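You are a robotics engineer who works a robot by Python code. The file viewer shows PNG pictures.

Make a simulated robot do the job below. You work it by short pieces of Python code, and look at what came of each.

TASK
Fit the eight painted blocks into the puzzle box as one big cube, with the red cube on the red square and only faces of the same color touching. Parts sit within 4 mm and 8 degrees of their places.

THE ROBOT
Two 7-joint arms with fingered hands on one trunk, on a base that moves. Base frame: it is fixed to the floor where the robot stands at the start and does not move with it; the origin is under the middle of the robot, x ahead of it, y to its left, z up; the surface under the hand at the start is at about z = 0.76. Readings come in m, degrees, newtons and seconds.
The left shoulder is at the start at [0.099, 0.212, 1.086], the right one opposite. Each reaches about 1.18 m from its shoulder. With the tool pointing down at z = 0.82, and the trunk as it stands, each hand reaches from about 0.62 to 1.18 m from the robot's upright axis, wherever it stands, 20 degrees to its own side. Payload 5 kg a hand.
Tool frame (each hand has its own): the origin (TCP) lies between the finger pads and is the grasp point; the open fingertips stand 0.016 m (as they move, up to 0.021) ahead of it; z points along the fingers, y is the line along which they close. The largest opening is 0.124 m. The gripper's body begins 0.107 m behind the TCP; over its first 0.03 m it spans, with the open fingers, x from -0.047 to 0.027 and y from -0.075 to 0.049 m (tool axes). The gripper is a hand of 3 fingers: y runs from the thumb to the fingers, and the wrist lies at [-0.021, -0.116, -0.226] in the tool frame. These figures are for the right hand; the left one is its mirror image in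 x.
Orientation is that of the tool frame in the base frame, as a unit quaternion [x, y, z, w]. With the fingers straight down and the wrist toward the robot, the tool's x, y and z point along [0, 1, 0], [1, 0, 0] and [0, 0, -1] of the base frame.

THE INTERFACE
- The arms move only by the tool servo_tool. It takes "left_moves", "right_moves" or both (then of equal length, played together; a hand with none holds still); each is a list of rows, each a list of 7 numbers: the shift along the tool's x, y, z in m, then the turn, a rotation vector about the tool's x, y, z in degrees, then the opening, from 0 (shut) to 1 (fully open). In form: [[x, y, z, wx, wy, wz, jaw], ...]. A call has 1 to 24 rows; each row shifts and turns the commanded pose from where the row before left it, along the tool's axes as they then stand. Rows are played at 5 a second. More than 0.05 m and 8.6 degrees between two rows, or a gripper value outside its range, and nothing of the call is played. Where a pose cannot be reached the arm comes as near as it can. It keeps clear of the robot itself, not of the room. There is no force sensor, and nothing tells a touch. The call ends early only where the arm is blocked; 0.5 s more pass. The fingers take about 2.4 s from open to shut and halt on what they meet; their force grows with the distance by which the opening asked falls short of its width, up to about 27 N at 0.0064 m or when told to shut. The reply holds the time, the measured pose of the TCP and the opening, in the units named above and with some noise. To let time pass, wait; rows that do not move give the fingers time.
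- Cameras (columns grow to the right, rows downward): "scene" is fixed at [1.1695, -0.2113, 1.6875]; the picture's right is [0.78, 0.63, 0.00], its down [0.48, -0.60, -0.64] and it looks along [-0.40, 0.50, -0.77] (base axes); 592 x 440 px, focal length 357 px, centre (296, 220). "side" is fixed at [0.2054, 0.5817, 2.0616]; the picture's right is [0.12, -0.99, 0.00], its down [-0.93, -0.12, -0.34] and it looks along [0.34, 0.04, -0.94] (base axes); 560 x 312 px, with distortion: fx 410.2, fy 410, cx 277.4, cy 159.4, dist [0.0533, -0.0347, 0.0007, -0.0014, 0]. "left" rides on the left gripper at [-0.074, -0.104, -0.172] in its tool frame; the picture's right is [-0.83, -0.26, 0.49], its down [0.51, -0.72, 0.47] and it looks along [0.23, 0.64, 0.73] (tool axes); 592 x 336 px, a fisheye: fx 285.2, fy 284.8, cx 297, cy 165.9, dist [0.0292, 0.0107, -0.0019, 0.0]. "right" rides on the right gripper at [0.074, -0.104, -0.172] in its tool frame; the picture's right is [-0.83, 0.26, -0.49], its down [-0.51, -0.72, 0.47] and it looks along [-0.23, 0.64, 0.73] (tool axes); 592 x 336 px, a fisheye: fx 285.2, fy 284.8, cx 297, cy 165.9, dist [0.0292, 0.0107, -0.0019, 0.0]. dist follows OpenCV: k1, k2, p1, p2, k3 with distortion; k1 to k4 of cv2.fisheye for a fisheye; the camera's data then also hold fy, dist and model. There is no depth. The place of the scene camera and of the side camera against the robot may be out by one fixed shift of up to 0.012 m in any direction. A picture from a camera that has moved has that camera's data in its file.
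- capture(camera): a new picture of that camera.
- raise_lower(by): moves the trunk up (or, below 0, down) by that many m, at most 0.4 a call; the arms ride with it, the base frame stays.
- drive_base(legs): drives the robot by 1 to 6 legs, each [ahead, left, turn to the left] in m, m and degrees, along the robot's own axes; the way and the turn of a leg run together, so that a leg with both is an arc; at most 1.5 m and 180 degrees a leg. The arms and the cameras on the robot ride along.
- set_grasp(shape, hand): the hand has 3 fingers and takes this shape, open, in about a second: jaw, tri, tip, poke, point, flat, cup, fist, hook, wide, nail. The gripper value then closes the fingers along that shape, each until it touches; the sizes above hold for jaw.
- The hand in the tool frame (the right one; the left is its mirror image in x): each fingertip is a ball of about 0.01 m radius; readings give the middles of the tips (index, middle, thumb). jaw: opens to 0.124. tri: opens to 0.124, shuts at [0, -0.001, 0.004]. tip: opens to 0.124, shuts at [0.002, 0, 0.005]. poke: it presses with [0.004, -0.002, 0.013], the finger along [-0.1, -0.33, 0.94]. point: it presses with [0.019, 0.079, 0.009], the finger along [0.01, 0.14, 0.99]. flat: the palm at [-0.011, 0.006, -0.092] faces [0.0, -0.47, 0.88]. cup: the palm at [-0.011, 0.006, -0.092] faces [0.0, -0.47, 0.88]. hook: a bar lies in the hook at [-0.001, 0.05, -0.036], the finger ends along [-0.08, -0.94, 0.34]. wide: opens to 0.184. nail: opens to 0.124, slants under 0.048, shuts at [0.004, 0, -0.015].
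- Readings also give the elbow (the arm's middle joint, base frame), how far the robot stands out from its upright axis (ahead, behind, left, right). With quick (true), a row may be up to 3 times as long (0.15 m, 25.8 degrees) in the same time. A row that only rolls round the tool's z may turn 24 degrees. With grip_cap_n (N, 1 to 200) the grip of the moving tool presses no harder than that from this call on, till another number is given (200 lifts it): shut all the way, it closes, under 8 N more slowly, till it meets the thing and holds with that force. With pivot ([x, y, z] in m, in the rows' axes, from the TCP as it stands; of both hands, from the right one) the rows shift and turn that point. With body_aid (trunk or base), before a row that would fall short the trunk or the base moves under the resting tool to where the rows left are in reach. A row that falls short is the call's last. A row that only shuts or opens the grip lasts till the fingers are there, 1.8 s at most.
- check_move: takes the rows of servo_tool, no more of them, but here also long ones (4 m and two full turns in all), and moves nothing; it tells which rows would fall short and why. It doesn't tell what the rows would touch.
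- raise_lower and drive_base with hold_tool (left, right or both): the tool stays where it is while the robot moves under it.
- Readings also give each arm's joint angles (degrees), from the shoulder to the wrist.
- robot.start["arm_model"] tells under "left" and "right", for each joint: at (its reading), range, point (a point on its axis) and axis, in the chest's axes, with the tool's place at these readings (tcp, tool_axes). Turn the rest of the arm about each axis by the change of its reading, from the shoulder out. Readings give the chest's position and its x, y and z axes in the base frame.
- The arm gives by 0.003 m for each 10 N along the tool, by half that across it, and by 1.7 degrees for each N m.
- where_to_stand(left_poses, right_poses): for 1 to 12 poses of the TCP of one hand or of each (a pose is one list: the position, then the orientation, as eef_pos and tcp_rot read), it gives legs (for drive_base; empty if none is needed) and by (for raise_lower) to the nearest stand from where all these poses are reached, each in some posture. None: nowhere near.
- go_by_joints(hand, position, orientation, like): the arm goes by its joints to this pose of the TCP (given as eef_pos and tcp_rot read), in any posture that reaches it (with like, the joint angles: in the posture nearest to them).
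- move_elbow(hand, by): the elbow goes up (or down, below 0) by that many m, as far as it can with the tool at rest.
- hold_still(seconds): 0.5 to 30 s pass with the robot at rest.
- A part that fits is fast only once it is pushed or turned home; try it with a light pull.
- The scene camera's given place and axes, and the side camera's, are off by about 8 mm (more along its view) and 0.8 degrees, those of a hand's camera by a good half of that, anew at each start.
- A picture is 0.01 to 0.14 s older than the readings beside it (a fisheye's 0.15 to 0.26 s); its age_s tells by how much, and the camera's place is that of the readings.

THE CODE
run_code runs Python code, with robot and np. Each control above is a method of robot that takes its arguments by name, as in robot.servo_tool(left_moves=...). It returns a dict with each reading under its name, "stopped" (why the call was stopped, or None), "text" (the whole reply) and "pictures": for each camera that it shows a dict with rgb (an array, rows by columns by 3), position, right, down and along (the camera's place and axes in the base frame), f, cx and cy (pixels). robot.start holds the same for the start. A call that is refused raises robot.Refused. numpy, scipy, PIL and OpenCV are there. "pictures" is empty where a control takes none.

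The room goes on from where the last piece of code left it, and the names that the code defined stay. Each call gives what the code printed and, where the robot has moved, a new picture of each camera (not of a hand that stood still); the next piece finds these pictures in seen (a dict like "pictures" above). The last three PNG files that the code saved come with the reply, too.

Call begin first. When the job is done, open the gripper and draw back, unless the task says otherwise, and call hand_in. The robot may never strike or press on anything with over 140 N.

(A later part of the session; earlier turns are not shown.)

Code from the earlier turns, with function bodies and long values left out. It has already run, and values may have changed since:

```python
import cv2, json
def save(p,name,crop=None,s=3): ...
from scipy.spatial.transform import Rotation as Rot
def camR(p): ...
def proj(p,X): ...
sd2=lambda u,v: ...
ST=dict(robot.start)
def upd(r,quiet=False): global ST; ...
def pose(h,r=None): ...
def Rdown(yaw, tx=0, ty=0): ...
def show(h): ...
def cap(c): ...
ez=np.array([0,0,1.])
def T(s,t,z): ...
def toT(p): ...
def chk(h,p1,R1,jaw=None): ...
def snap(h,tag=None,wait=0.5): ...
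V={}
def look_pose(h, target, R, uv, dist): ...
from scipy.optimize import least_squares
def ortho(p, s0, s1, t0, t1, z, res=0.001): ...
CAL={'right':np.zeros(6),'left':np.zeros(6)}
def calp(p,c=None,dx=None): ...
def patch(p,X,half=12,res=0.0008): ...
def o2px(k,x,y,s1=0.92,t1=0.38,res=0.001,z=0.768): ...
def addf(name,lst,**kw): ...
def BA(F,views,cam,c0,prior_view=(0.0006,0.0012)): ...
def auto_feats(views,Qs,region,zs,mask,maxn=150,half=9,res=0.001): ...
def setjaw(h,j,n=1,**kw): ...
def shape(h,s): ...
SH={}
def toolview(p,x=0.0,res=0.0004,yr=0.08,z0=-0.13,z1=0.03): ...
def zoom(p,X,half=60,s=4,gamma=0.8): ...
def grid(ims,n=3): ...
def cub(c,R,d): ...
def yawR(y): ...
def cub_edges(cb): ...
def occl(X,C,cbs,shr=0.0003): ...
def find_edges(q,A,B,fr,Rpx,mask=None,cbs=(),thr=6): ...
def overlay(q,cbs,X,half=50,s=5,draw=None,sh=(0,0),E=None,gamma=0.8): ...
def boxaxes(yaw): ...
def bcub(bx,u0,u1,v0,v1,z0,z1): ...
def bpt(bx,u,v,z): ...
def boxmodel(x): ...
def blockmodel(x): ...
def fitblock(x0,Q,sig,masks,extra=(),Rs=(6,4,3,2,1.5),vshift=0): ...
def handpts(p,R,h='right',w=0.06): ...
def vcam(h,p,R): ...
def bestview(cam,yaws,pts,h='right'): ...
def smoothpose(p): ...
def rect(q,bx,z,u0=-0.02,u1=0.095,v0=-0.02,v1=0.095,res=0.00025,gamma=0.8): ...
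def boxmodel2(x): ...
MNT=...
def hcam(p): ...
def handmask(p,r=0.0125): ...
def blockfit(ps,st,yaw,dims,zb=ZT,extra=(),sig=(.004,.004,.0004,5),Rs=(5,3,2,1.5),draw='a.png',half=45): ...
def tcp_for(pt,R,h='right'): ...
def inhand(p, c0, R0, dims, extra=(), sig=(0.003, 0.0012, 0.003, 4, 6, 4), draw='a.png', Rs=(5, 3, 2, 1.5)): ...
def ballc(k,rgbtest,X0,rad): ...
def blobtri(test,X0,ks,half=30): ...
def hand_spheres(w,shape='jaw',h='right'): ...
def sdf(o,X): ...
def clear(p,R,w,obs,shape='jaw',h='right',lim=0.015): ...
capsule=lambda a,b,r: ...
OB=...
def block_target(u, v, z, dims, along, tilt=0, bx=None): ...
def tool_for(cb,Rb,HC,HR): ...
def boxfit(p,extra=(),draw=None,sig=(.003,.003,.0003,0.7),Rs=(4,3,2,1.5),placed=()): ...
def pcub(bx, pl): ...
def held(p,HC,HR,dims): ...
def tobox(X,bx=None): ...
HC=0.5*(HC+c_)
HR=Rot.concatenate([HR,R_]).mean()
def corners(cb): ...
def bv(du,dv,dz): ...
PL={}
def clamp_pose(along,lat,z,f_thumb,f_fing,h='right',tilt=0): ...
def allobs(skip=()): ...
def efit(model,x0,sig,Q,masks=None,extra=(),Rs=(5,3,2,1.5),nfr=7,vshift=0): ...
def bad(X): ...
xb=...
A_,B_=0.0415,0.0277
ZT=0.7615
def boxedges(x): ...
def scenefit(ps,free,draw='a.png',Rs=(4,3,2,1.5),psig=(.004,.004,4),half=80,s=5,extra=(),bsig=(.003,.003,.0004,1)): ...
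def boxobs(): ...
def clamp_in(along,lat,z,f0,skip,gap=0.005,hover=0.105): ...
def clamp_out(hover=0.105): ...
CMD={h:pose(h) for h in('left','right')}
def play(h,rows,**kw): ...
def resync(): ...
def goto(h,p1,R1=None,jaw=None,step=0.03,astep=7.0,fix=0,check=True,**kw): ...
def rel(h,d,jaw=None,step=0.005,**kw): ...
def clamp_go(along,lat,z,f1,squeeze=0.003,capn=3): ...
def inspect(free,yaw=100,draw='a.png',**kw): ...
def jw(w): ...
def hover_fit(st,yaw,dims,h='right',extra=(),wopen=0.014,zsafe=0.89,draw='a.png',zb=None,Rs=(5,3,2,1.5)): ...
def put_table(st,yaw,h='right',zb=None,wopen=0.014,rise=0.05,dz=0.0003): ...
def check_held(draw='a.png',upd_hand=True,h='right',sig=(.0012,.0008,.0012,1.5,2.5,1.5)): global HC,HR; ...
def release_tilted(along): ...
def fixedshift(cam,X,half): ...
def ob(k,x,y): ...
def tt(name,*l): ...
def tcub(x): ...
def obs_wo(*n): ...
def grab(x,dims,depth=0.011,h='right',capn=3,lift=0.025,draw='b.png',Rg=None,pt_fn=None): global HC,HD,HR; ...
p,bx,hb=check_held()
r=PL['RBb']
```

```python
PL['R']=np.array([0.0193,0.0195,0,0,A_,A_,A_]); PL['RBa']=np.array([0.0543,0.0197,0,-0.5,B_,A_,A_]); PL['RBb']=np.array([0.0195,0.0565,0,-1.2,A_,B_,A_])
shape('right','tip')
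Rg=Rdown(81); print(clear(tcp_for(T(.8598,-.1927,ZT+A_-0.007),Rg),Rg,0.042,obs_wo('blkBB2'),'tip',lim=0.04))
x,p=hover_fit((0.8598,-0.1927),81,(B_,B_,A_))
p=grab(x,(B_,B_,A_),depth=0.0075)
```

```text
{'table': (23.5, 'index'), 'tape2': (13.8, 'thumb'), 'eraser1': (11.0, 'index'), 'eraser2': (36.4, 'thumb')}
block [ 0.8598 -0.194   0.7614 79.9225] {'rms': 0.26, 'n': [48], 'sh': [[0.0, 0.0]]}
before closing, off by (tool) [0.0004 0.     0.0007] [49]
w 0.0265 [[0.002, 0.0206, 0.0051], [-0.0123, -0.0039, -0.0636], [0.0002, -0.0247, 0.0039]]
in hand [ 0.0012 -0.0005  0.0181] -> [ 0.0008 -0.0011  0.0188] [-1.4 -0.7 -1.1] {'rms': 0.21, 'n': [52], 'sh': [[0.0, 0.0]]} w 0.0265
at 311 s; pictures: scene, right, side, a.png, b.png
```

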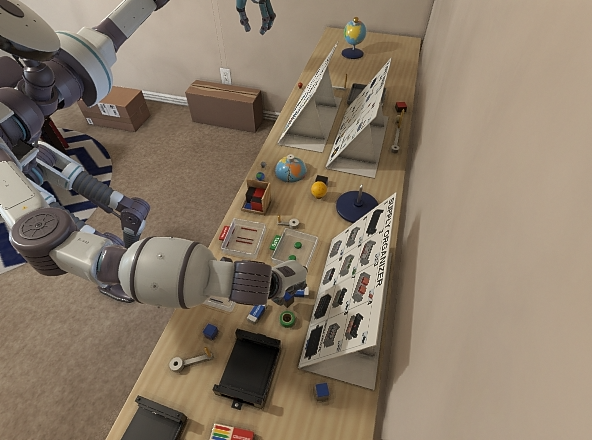

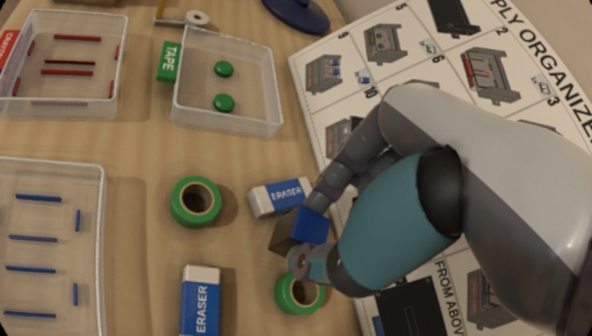

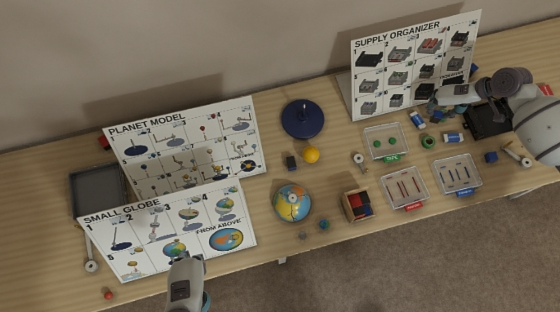

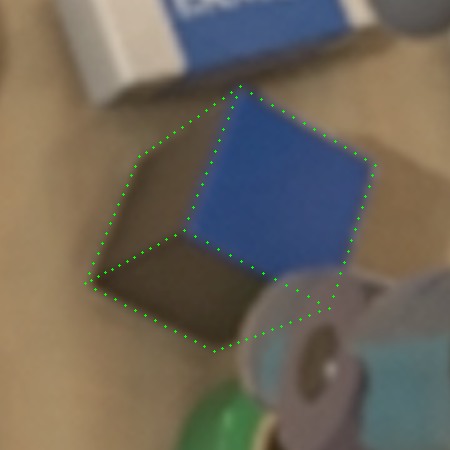

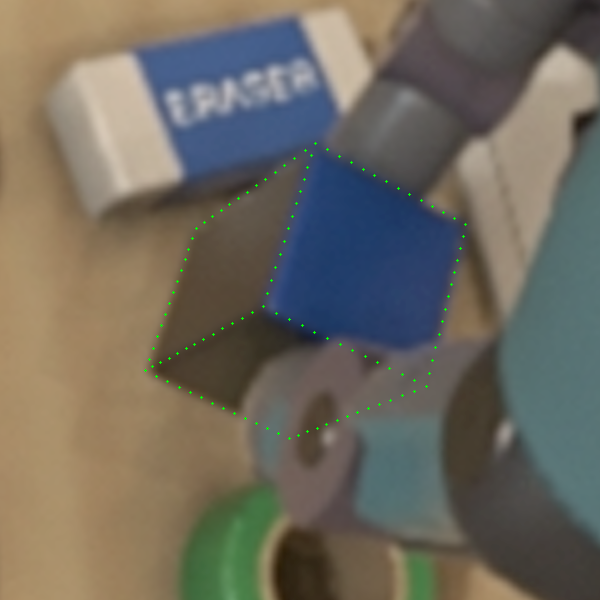

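```python
del OB['blkBB2']
cb=bpt(xb,0.0562,0.0562,0.017+A_/2); Rb=yawR(xb[3]+90); pt,Rt=tool_for(cb,Rb,HC,HR)
print(clear(pt,Rt,0.027,allobs(),'tip'),clear(pt,Rt,0.04,allobs(),'tip'))
q,_=CMD['right']; goto('right',[q[0],q[1],0.90],step=0.02)
goto('right',[pt[0],pt[1],0.90],Rt,step=0.025,astep=6)
goto('right',pt+[0,0,0.032],Rt,step=0.015)
p,bx,hb=check_held()
```

```text
{'Lwall': (3.5, 'index'), 'R': (8.3, 'index'), 'RBa': (10.0, 'index'), 'RBb': (-0.6, 'index')} {'Lwall': (-0.2, 'index'), 'R': (8.1, 'index'), 'RBa': (13.3, 'index'), 'RBb': (-0.8, 'index')}
in hand [ 0.0013 -0.0016  0.0186] [ 1.9  0.8 -0.3] {'rms': 0.29, 'n': [54], 'sh': [[0.0, 0.0]]} w 0.0275
box [ 0.6734  0.1831  0.7687 23.735 ] {'rms': 0.4, 'n': [97], 'sh': [[0.0, 0.0]]}
bottom corners (u,v,z) mm [[71.9, 42.3, 48.2], [71.9, 70.0, 48.6], [44.2, 42.3, 47.3], [44.2, 70.0, 47.6]]
at 318 s; pictures: scene, right, side, a.png
```

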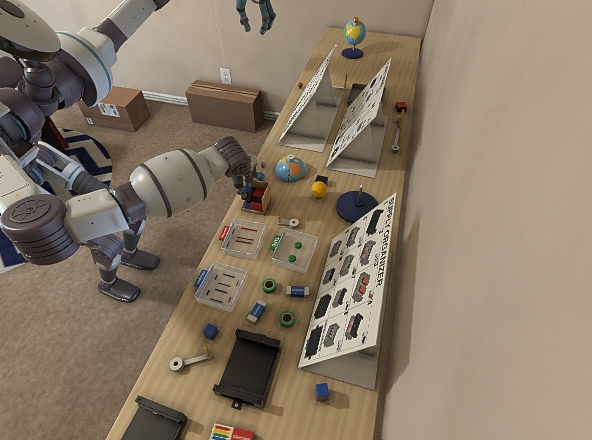

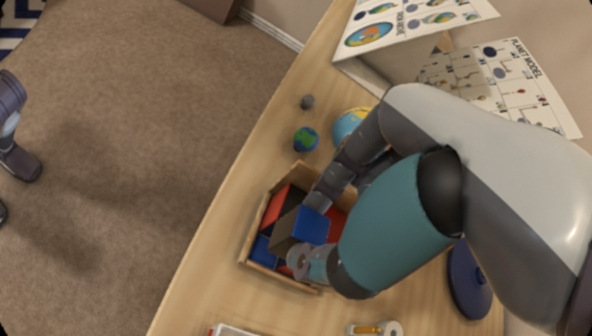

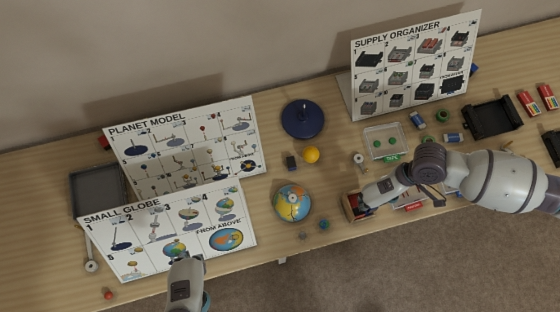

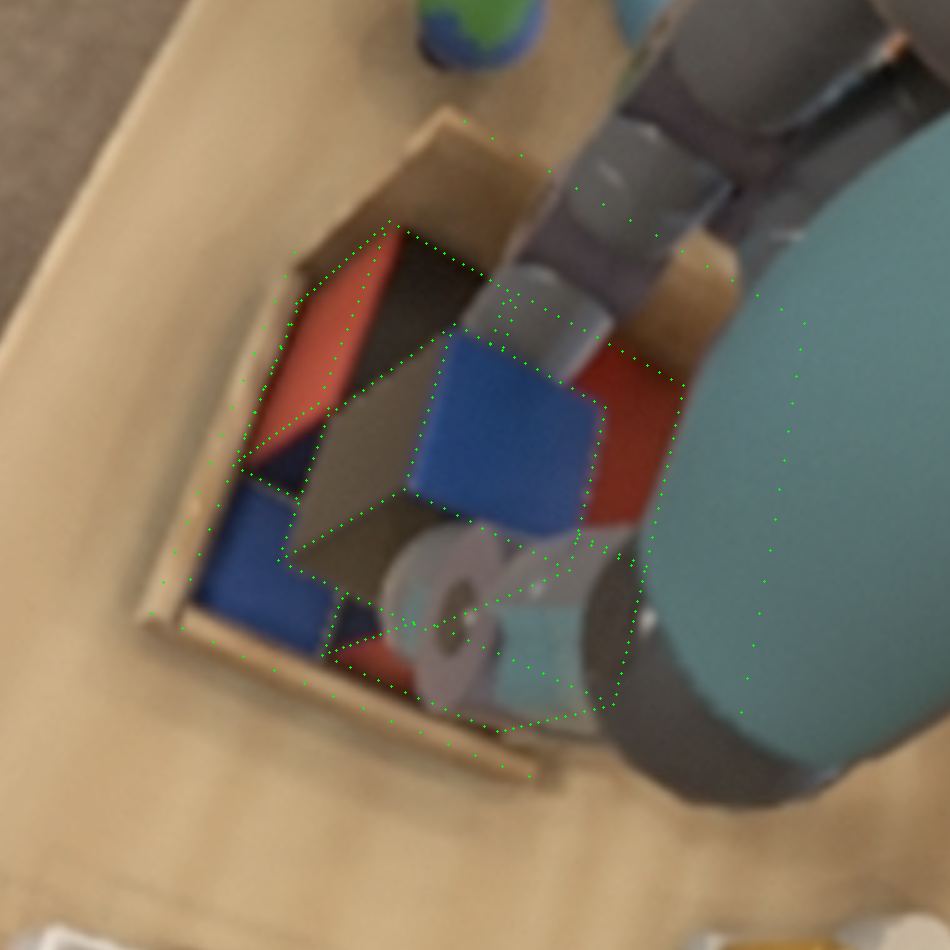

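```python
def hand_obs(h):
    p,R=pose(h); C,Rr,N=hand_spheres(ST[h+'_width'],'tip' if ST[h+'_shape']=='tip' else 'jaw',h); return p+R.apply(C),Rr
def find_obs_pose(cam,target,yaws=range(-40,61,10)):
    out=[]; Xr,Rr=hand_obs('right'); Xr=np.r_[Xr,Xr-[0,0,0.035]]; Rr=np.r_[Rr,Rr]; C,Rl,N=hand_spheres(0.01,'jaw','left'); obs=allobs()
    for yaw in yaws:
        for tx in range(-50,11,10):
            for ty in range(-40,41,10):
                R=Rdown(yaw,tx,ty); p=cam-R.apply([-0.074,-0.104,-0.172]); u,v=proj(vcam('left',p,R),target)[0]
                if not(400<u<490 and 110<v<230): continue
                X=p+R.apply(C); d1=(np.linalg.norm(X[:,None]-Xr[None],axis=2)-Rl[:,None]-Rr[None]).min(); d2=min((sdf(o,X)-Rl).min() for o in obs.values())
                out.append((min(d1,d2),yaw,tx,ty,round(d1,3),round(d2,3),int(u),int(v),p,R))
    return sorted(out,key=lambda o:-o[0])
tgt=bpt(xb,0.056,0.06,0.03)
res=find_obs_pose(bpt(xb,0.045,0.27,0.14),tgt)
for o in res[:8]: print(o[1:8],toT(o[8]),chk('left',o[8],o[9])[:60].replace('\n',' '))
show('left')
```

```text
(30, -40, 10, np.float64(0.055), np.float64(0.056), 478, 162) [0.5693 0.2597 0.8555] every row is in reach left fingertips at the last pose, as n
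(40, -40, 0, np.float64(0.067), np.float64(0.051), 481, 172) [0.5631 0.262  0.8437] every row is in reach left fingertips at the last pose, as n
(50, -40, -10, np.float64(0.074), np.float64(0.047), 486, 189) [0.5587 0.2632 0.8358] every row is in reach left fingertips at the last pose, as n
(20, -40, 20, np.float64(0.041), np.float64(0.059), 477, 158) [0.5767 0.2553 0.871 ] every row is in reach left fingertips at the last pose, as n
(20, -30, 20, np.float64(0.039), np.float64(0.046), 443, 118) [0.5677 0.2556 0.8425] every row is in reach left fingertips at the last pose, as n
(30, -30, 10, np.float64(0.056), np.float64(0.037), 447, 120) [0.5575 0.258  0.825 ] every row is in reach left fingertips at the last pose, as n
(50, -40, -20, np.float64(0.044), np.float64(0.035), 445, 218) [0.5765 0.2361 0.8322] every row is in reach left fingertips at the last pose, as n
(40, -40, -10, np.float64(0.037), np.float64(0.031), 442, 202) [0.579  0.2345 0.8358] every row is in reach left fingertips at the last pose, as n
left [0.2289 0.7614 1.1582] y [ 0.929  0.371 -0.001] z [-0.002  0.004 -1.   ] w 0.0383 q [19.4, 100.6, 46.4, 105.2, 94.0, -80.9, 22.6] elb [-0.2839, 0.7264, 1.1851]
at 318 s; pictures: scene, side
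```

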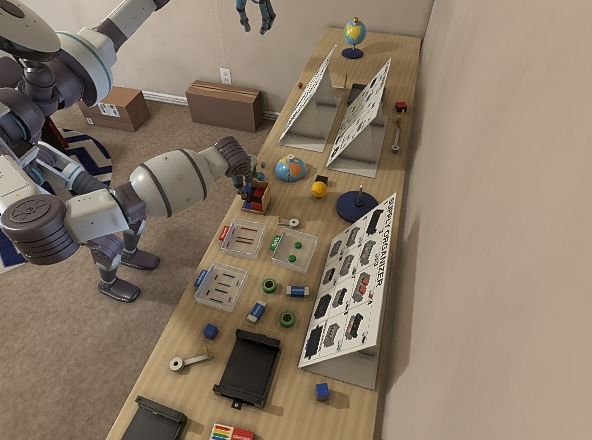

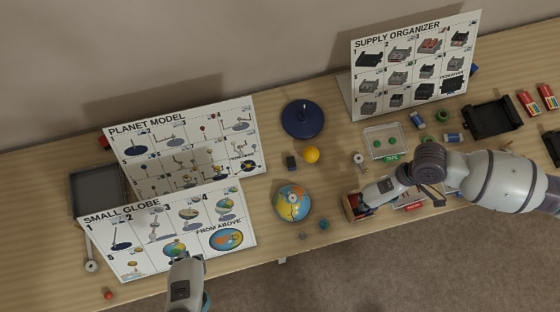

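```python
rel('right',bv(0,0,0.02),step=0.01)
pO,RO=res[1][8],res[1][9]
r0=pose('right')[0]
goto('left',T(0.51,0.38,1.05),RO,jaw=0.05,step=0.03)
goto('left',pO+T(-0.03,0.03,0.07),RO,step=0.025)
goto('left',pO,RO,step=0.015); show('left'); print('right moved',pose('right')[0]-r0)
rel('right',bv(-0.0015,0,-0.02),step=0.008)
pl=snap('left','l1',0.6); save(zoom(pl,tgt,90,5)[0],'a.png',None,1)
p,bx,hb=check_held('b.png')
```

```text
left hand would fall short: row 6 (row 6: joint 4 at its end (1 is at the shoulder); short by 0.033 m and 6.0 degrees; the last pose is in reach with the trunk moved by -0.15 m; with body_aid the robot looks for a place from which the rows are in reach)
left fingertips at the last pose, as now bent (base frame): [[0.358, 0.553, 1.066], [0.342, 0.571, 1.066], [0.317, 0.53, 1.03]]
Traceback (most recent call last):
  File "code60", line 5, in <module>
    goto('left',T(0.51,0.38,1.05),RO,jaw=0.05,step=0.03)
    ~~~~^^^^^^^^^^^^^^^^^^^^^^^^^^^^^^^^^^^^^^^^^^^^^^^^
  File "code39", line 25, in goto
    if not t.startswith('every row'): print(t); raise RuntimeError('unreachable')
                                                ^^^^^^^^^^^^^^^^^^^^^^^^^^^^^^^^^
RuntimeError: unreachable
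at 319 s; pictures: scene, right, side
```

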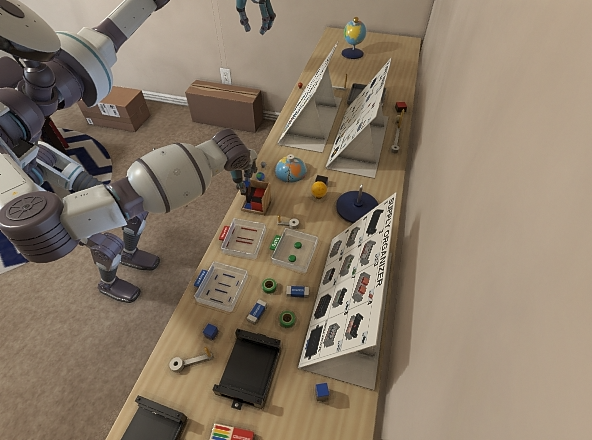

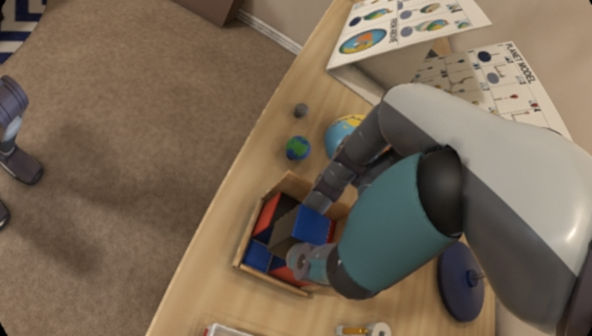

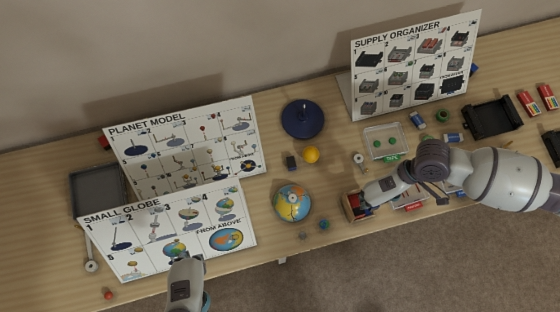

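```python
goto('left',T(0.57,0.38,1.08),Rdown(25,-10),jaw=0.05,step=0.03)
goto('left',T(0.58,0.30,0.94),Rdown(35,-30),step=0.025)
goto('left',pO,RO,step=0.015); show('left'); print('right moved',pose('right')[0]-r0)
rel('right',bv(-0.0015,0,-0.02),step=0.008)
pl=snap('left','l1',0.6); save(zoom(pl,tgt,90,5)[0],'a.png',None,1)
p,bx,hb=check_held('b.png')
```

```text
re-anchor left [ 0.0042 -0.0044  0.0041] 0.6
left [0.4217 0.4574 0.8413] y [0.589 0.494 0.639] z [ 0.487  0.414 -0.769] w 0.0074 q [-38.0, 139.9, 51.1, 135.7, 10.1, -102.8, 123.5] elb [0.0839, 0.6801, 1.158]
right moved [0.0003 0.0001 0.0001]
in hand [ 0.0015 -0.0019  0.018 ] [ 0.6 -0.1 -0.1] {'rms': 0.28, 'n': [55], 'sh': [[0.0, 0.0]]} w 0.0275
box [ 0.6751  0.1836  0.7689 24.0932] {'rms': 0.4, 'n': [112], 'sh': [[0.0, 0.0]]}
bottom corners (u,v,z) mm [[69.5, 44.9, 50.3], [69.4, 72.6, 50.7], [41.8, 44.8, 49.1], [41.7, 72.5, 49.4]]
at 327 s; pictures: scene, right, left, side, a.png, b.png
```

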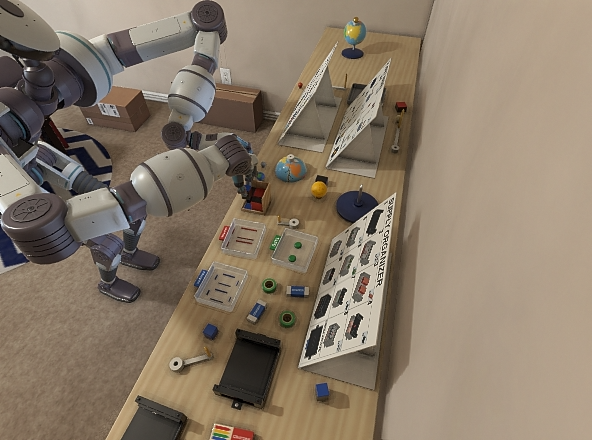

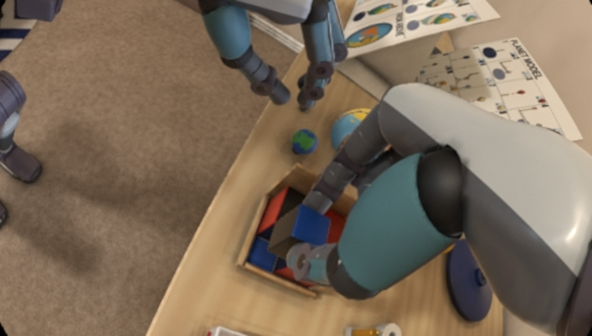

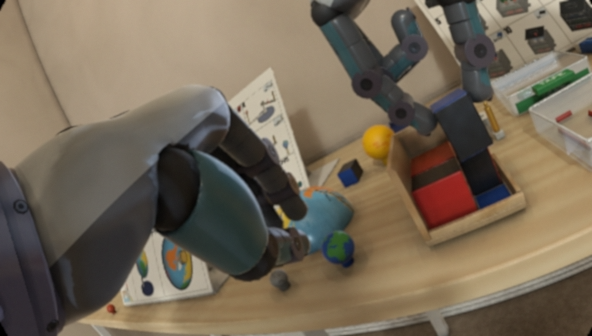

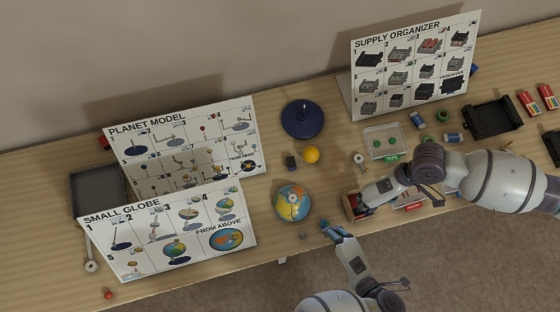

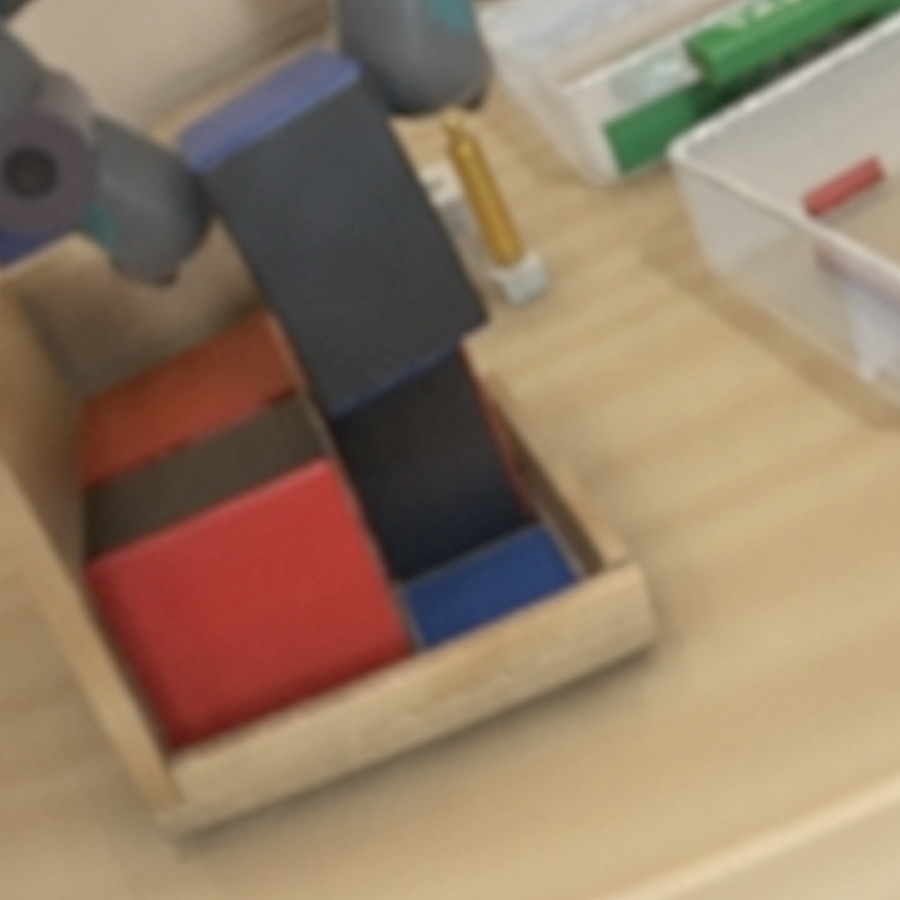

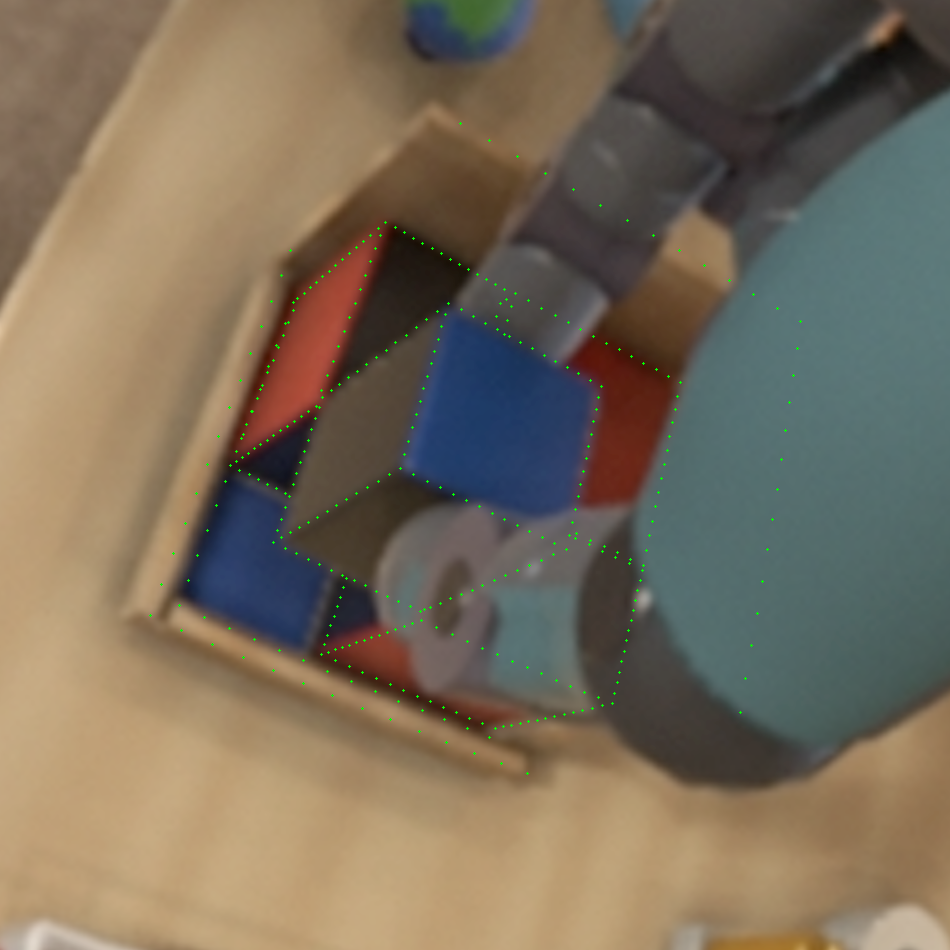

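```python
lv=[V['l0'],V['l1']]+list(SH.values())[:1]
MNT['left']=(np.array([-0.074,-0.104,-0.172]),Rot.concatenate([p_['R'].inv()*Rot.from_matrix(camR(p_)) for p_ in lv]).mean())
_,Mz=zoom(pl,tgt,90,5)
P3=np.array([bpt(xb,*a) for a in [(0.0400,0.0700,0.0412),(-0.001,0.0706,0.0412),(0.040,-0.001,0.0415),(-0.0015,-0.001,0.0415),(0.0703,0.0425,0),(0.0765,0.0765,0.007)]])
P2=(np.array([(330,458),(84,566),(270,308),(80,405),(537,527),(645,570)])-Mz[:,2])/5
def res(c):
    CAL['left']=c; return np.r_[(proj(hcam(pl),P3)-P2).ravel()/0.7,c[:3]/0.005,c[3:]/0.008]
s=least_squares(res,np.zeros(6),x_scale=0.001); CAL['left']=s.x; print(s.x,res(s.x)[:12].round(1))
def shifted(q,d):
    q=dict(q); q['position']=q['position']+d; return q
def right_occluders(p):
    C,Rr,N=hand_spheres(0.028,'tip'); X=p['tcp']+p['R'].apply(C); return X,Rr
def multi(ps,free=(),with_held=True,pr=None,draw='a.png',Rs=(4,3,2,1.5,1.5),half=85,s=4,center=(.045,.045,.035),psig=(.001,.001,1),vsig=(.002,.002,.0012),hsig=(.0025,.0025,.0025,1.5,1.5,1.5)):
    # box frame fixed; each camera gets its own shift; the held block is free in the box frame
    Q0=[hcam(p) for p in ps]; Ms=[handmask(p) for p in ps]; nq=len(ps); names=list(PL)
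    if pr is not None:
        X,Rr=right_occluders(pr)
        for q,M,p in zip(Q0,Ms,ps):
            if p['cam']=='left':
                for u,x_,r_ in zip(proj(q,X),X,Rr): cv2.circle(M,(int(u[0]),int(u[1])),int(285*r_/np.linalg.norm(x_-q['position']))+1,1,-1)
    hb0=held(pr,HC,HR,HD) if with_held else None
    sig=np.r_[np.tile(vsig,nq),1.0*np.ones(nq),np.tile(psig,len(free)),hsig if with_held else []]
    def build(y):
        x=y*sig; Q=[]
        for i,q in enumerate(Q0):
            Rz=yawR(x[3*nq+i]*0.5); O=bpt(xb,.035,.035,0); q=dict(q); q['position']=O+Rz.apply(q['position']-O)+x[3*i:3*i+3]
            for n in('right','down','along'): q[n]=Rz.apply(q[n])
            Q.append(q)
        D={n:np.array(PL[n],float) for n in names}; k=4*nq
        for n in free: D[n][[0,1,3]]+=x[k:k+3]; k+=3
        E,cbs=boxedges(xb); E=[E[:2]]; g=0.0428; Pn=0.0703
        E.append(np.array([[bpt(xb,*a),bpt(xb,*b)] for a,b in [((g,g,0),(Pn,g,0)),((g,g,0),(g,Pn,0)),((Pn,g,0),(Pn,Pn,0)),((.072,.0,.007),(.072,.072,.007)),((0,.072,.007),(.072,.072,.007))]]))
        for n in names: c_=pcub(xb,D[n]); cbs.append(c_); E.append(cub_edges((c_[0],c_[1],c_[2]-0.0006)))
        hb=None
        if with_held:
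            hb=cub(hb0[0]+x[k:k+3]+x[3*ps.index(pr) if False else 0:3] *(1 if ps[0] is pr else 0),Rot.from_rotvec(np.radians(x[k+3:k+6]))*hb0[1],hb0[2]); cbs.append(hb); E.append(cub_edges((hb[0],hb[1],hb[2]-0.0006)))
        return Q,np.concatenate(E),cbs,D,hb
    y=np.zeros(len(sig)); fr=np.linspace(0.12,0.88,10)
    for Rpx in Rs:
        Q,E,cbs,D,hb=build(y); M=[find_edges(q,E[:,0],E[:,1],fr,Rpx,m,cbs) for q,m in zip(Q,Ms)]
        def res(y):
            Q,E,_,_,_=build(y); X=(E[:,0][:,None]+(E[:,1]-E[:,0])[:,None]*fr[None,:,None]).reshape(-1,3)
            r=np.concatenate([((proj(q,X[m[0]])-m[1][m[0]])*m[2][m[0]]).sum(1)*m[3][m[0]] for q,m in zip(Q,M)])
            k=0.35*Rpx; return np.r_[np.sign(r)*k*np.sqrt(np.log1p((r/k)**2))/0.8,y]
        s_=least_squares(res,y,max_nfev=12); y=s_.x
    Q,E,cbs,D,hb=build(y)
    print('cam shifts mm',((y*sig)[:3*nq]*1000).round(1),'yaw',((y*sig)[3*nq:4*nq]*.5).round(1),'n',[int(m[0].sum()) for m in M])
    for n in free: print(n,'u %.1f..%.1f v %.1f..%.1f dyaw %.1f'%(*(1000*(D[n][0]+np.array([-.5,.5])*D[n][4])),*(1000*(D[n][1]+np.array([-.5,.5])*D[n][5])),D[n][3]))
    if with_held:
        Cn=np.array([tobox(X) for X in corners(hb)]); print('held bottom',(Cn[::2]*1000).round(1).tolist(),'centre',(tobox(hb[0])*1000).round(1))
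    if draw: save(np.hstack([overlay(q,cbs,bpt(xb,*center),half,s,E=E) for q in Q]),draw,None,1)
    return D,hb
D,hb=multi([p,pl],['RBb'],pr=p)
```

```text
[ 0.003   0.001   0.002   0.0045  0.0012 -0.011 ] [ 0.8  0.4  0.3  1.3 -0.6  0.5 -0.6 -1.3  3.1 -1.  -2.8 -0.2]
cam shifts mm [-0.1  2.4 -1.3  2.2  2.2 -0.6] yaw [-0.2  0.1] n [117, 123]
RBb u -1.4..40.1 v 41.0..68.7 dyaw -0.3
held bottom [[68.0, 41.6, 48.7], [68.2, 69.3, 48.7], [40.4, 41.7, 47.2], [40.5, 69.4, 47.3]] centre [53.2 55.5 68.7]
at 327 s; pictures: a.png
```

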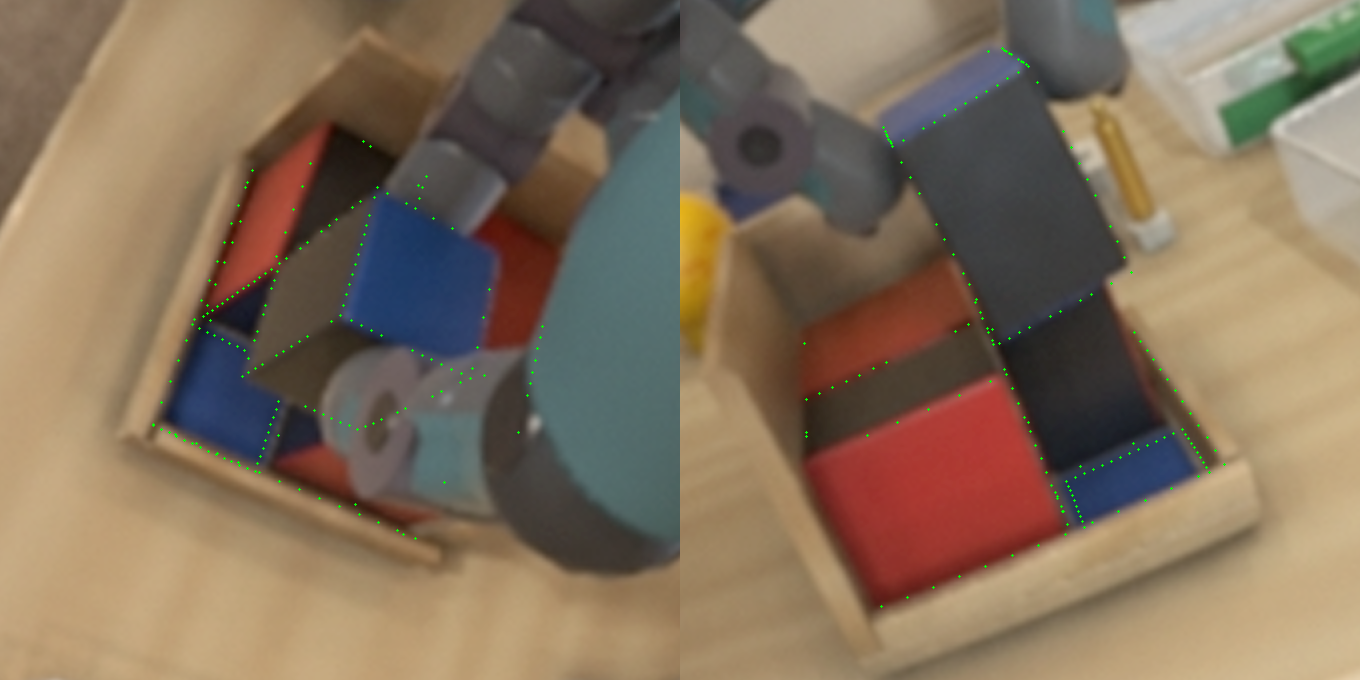

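```python
_occl=occl
def occl(X,C,cbs,shr=0.00045): return _occl(X,C,cbs,shr)
D,hb=multi([p,pl],['RBb','RBa'],pr=p)
```

```text
cam shifts mm [ 0.1  2.7 -2.2  3.   2.4 -1.4] yaw [-0.2  0.2] n [173, 241]
RBb u -1.5..40.0 v 40.6..68.3 dyaw -0.3
RBa u 39.4..67.1 v -1.4..40.1 dyaw -0.8
held bottom [[67.7, 41.3, 48.0], [67.9, 69.0, 48.0], [40.0, 41.6, 46.9], [40.3, 69.3, 46.9]] centre [53.2 55.3 68.2]
at 327 s; pictures: a.png
```

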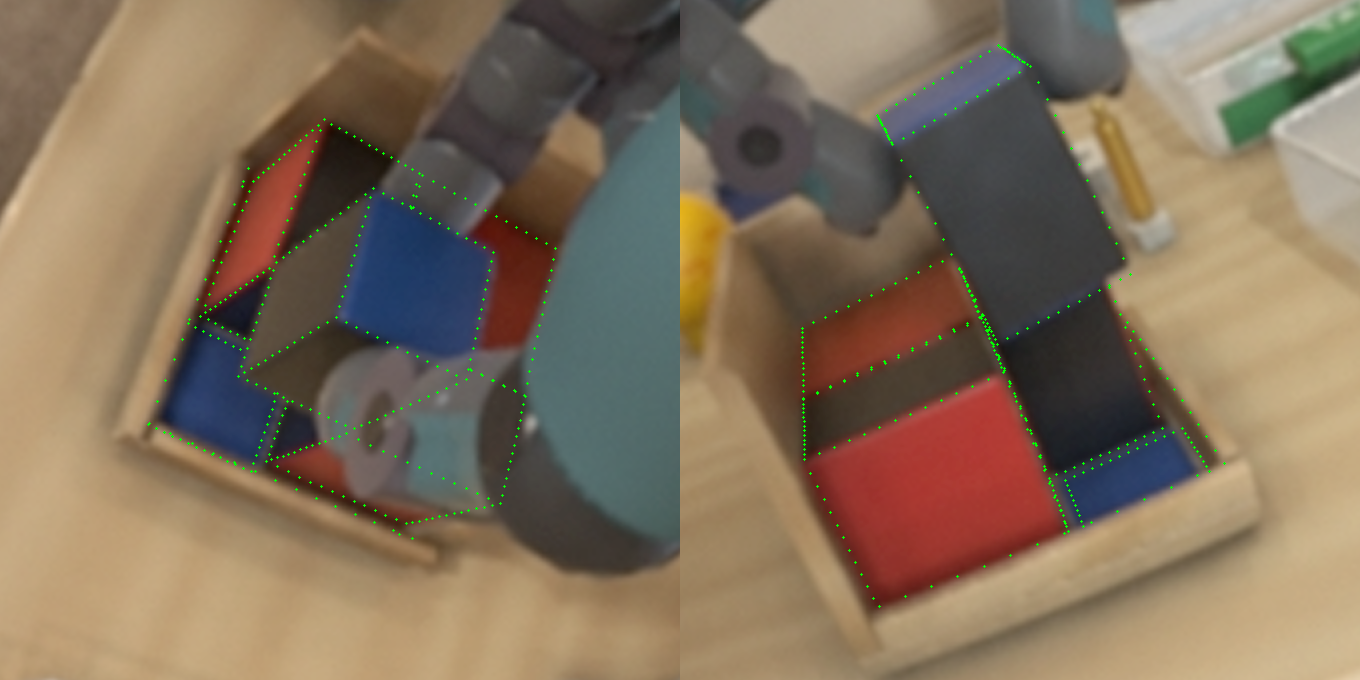

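```python
def adjust(d,rv=(0,0,0),h='right',step=0.004):
    p0,R0=CMD[h]; c_=p0+R0.apply(HC); dR=Rot.from_rotvec(np.radians(rv)); R1=dR*R0
    return goto(h,c_+d-R1.apply(HC),R1,step=step,astep=1.5,check=False)
def both(wait=0.6):
    p=snap('right',None,wait); pl=snap('left',None,0); return p,pl
PL['RBb'][1]=0.0552
U,Vv=boxaxes(xb[3])
adjust(bv(0.0026,0.0004,0),np.cross(ez,U)*1.8)
p,pl=both(); D,hb=multi([p,pl],[],pr=p)
```

```text
cam shifts mm [-1.5  0.5 -1.7  3.3  2.1 -1.8] yaw [-0.1 -0. ] n [160, 264]
held bottom [[69.8, 42.3, 47.0], [70.1, 70.0, 47.4], [42.1, 42.6, 46.4], [42.4, 70.3, 46.9]] centre [55.7 56.  67.6]
at 329 s; pictures: scene, side, a.png
```

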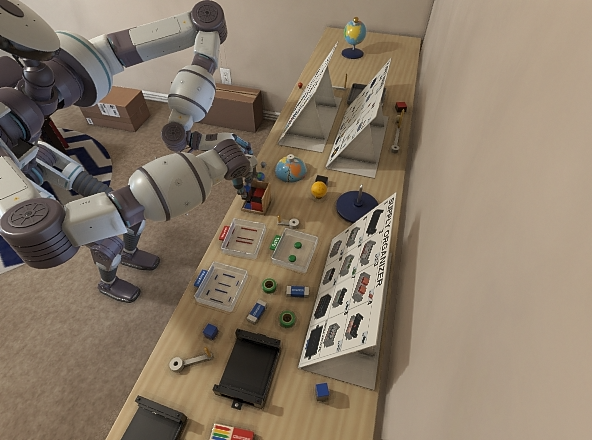

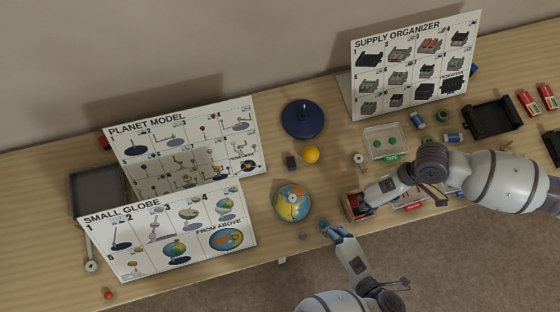

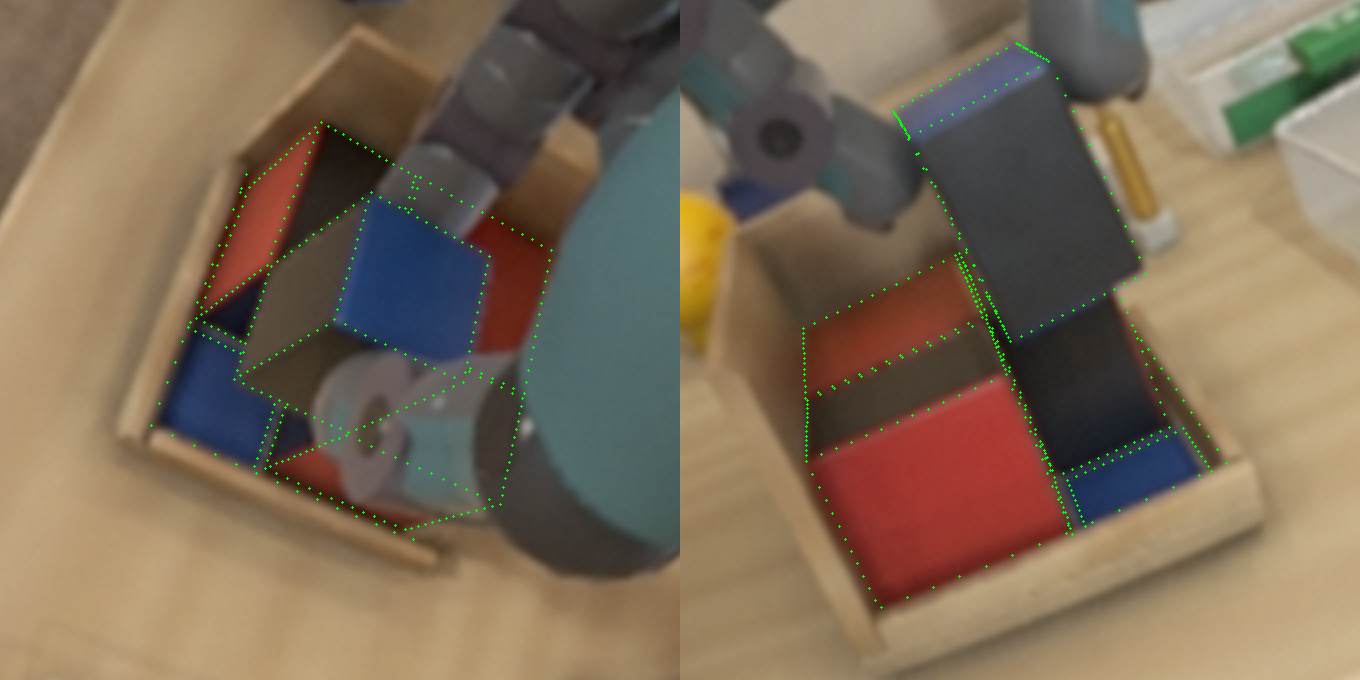

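```python
rel('right',bv(0,-0.0003,-0.026),step=0.004)
p,pl=both(); D,hb=multi([p,pl],[],pr=p)
```

```text
cam shifts mm [-0.7  1.7 -1.5  3.4  2.1 -1.8] yaw [-0.  -0.3] n [117, 212]
held bottom [[67.3, 41.8, 20.9], [68.1, 69.5, 20.9], [39.6, 42.6, 21.3], [40.4, 70.3, 21.3]] centre [54.1 56.  41.9]
at 331 s; pictures: scene, right, side, a.png
```

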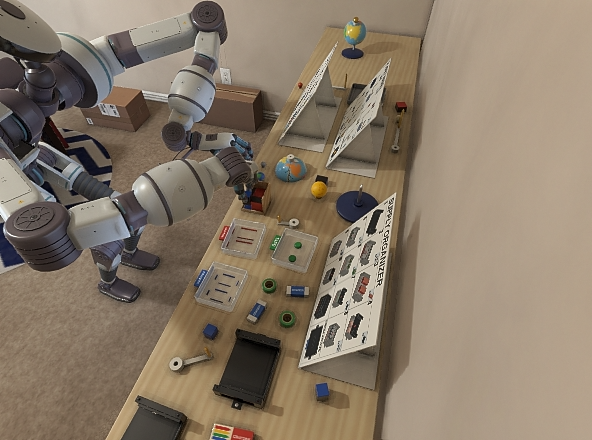

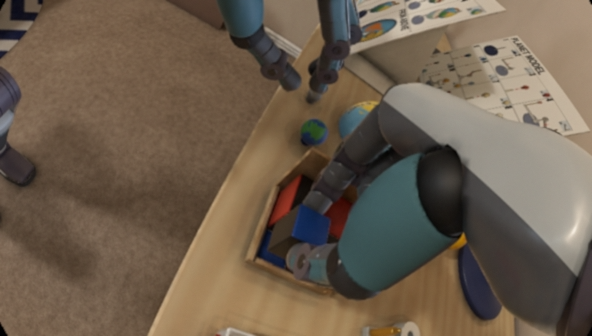

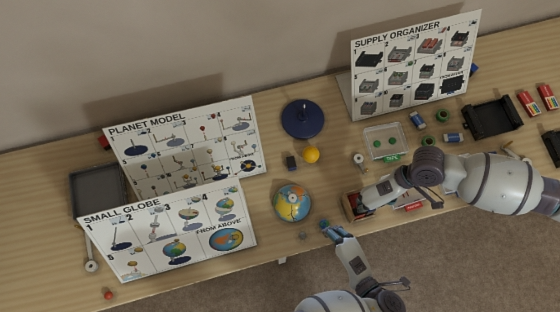

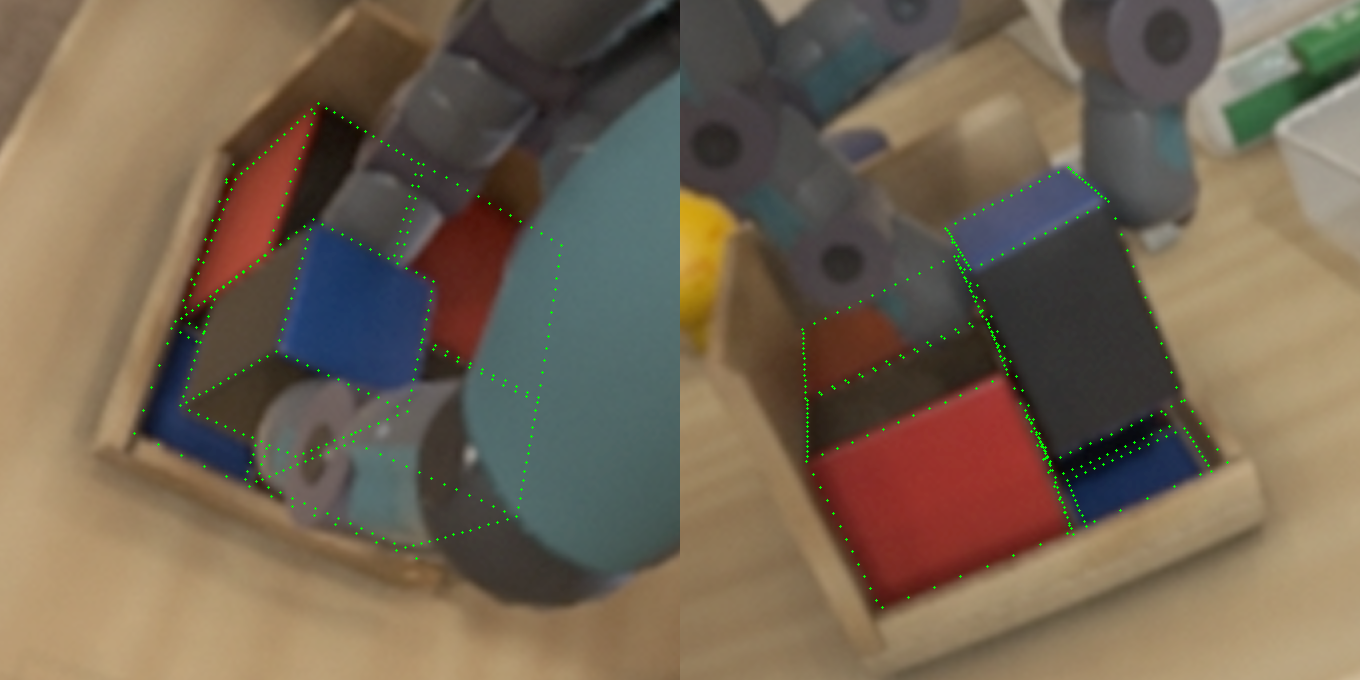

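```python
rel('right',bv(0.0008,-0.0008,-0.0045),step=0.002)
p,pl=both(); D,hb=multi([p,pl],[],pr=p)
```

```text
cam shifts mm [-0.5  1.4 -1.9  3.1  1.8 -2. ] yaw [-0.2 -0.7] n [108, 210]
held bottom [[67.3, 41.6, 15.8], [68.4, 69.3, 15.9], [39.6, 42.7, 16.8], [40.7, 70.4, 16.8]] centre [54.7 55.9 37.1]
at 333 s; pictures: scene, right, side, a.png
```

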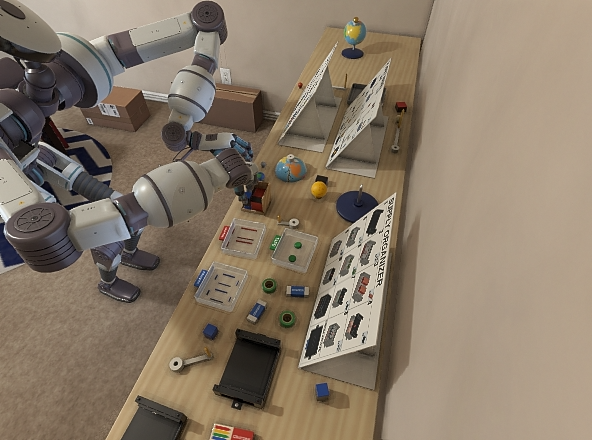

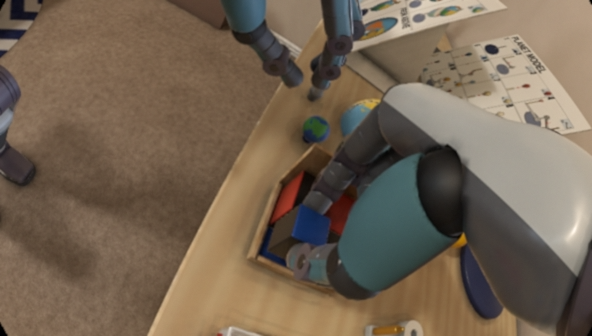

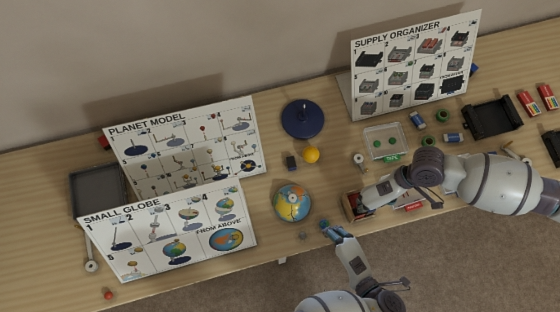

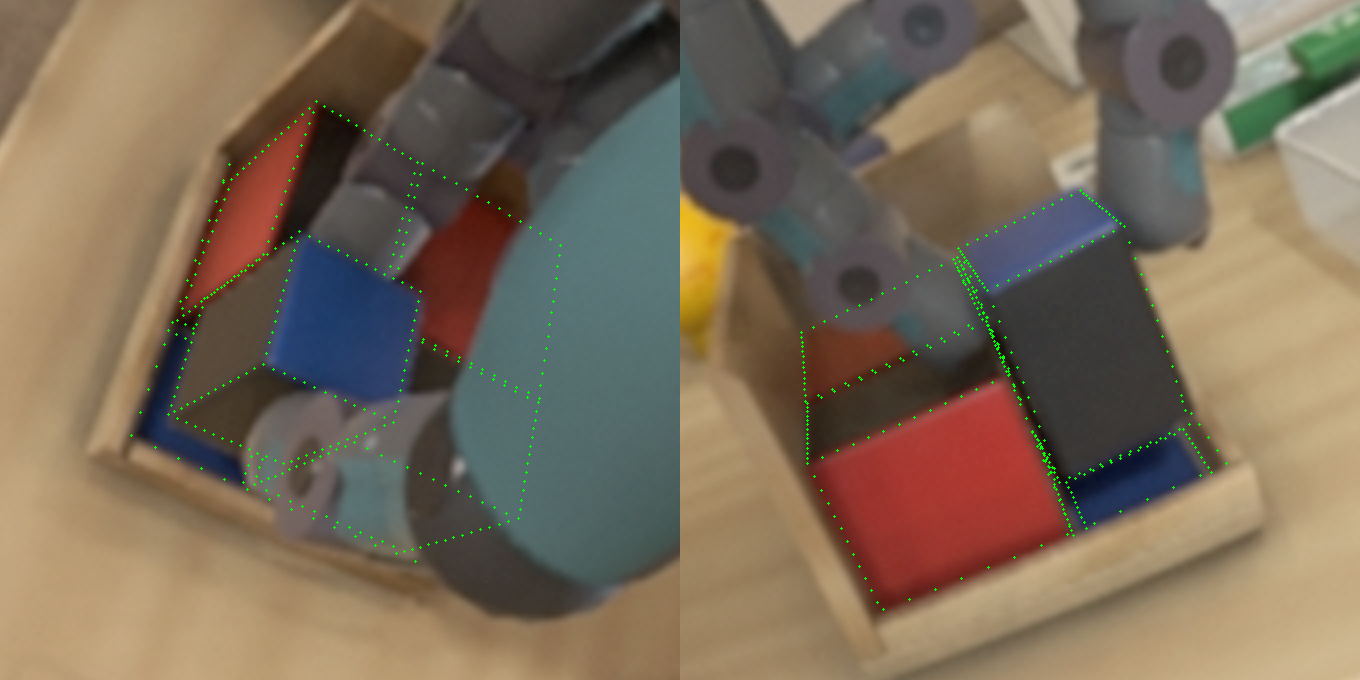

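```python
setjaw('right',jw(0.030),2); pl1=snap('left',None,0.5)
setjaw('right',jw(0.034),1)
rel('right',bv(0.002,0,0.03),step=0.006); rel('right',bv(0,0,0.035),step=0.015)
PL['BBs']=np.array([0.0548,0.0558,0,0,B_,B_,A_])
goto('right',bpt(xb,0.045,-0.01,0.125),Rdown(100))
p,pl=both(); D,_=multi([p,pl],['BBs','RBb','RBa'],with_held=False,pr=p,psig=(.0015,.0015,2)); PL.update(D)
save(zoom(pl1,tgt,80,4)[0],'b.png',None,1)
```

```text
cam shifts mm [-0.7  2.7 -3.7  2.3  1.9 -1.4] yaw [-0.4  0.1] n [276, 227]
BBs u 39.3..67.0 v 40.8..68.5 dyaw -1.0
RBb u -2.0..39.5 v 40.8..68.5 dyaw 0.6
RBa u 38.8..66.5 v -1.1..40.4 dyaw -0.9
at 339 s; pictures: scene, right, side, a.png, b.png
```

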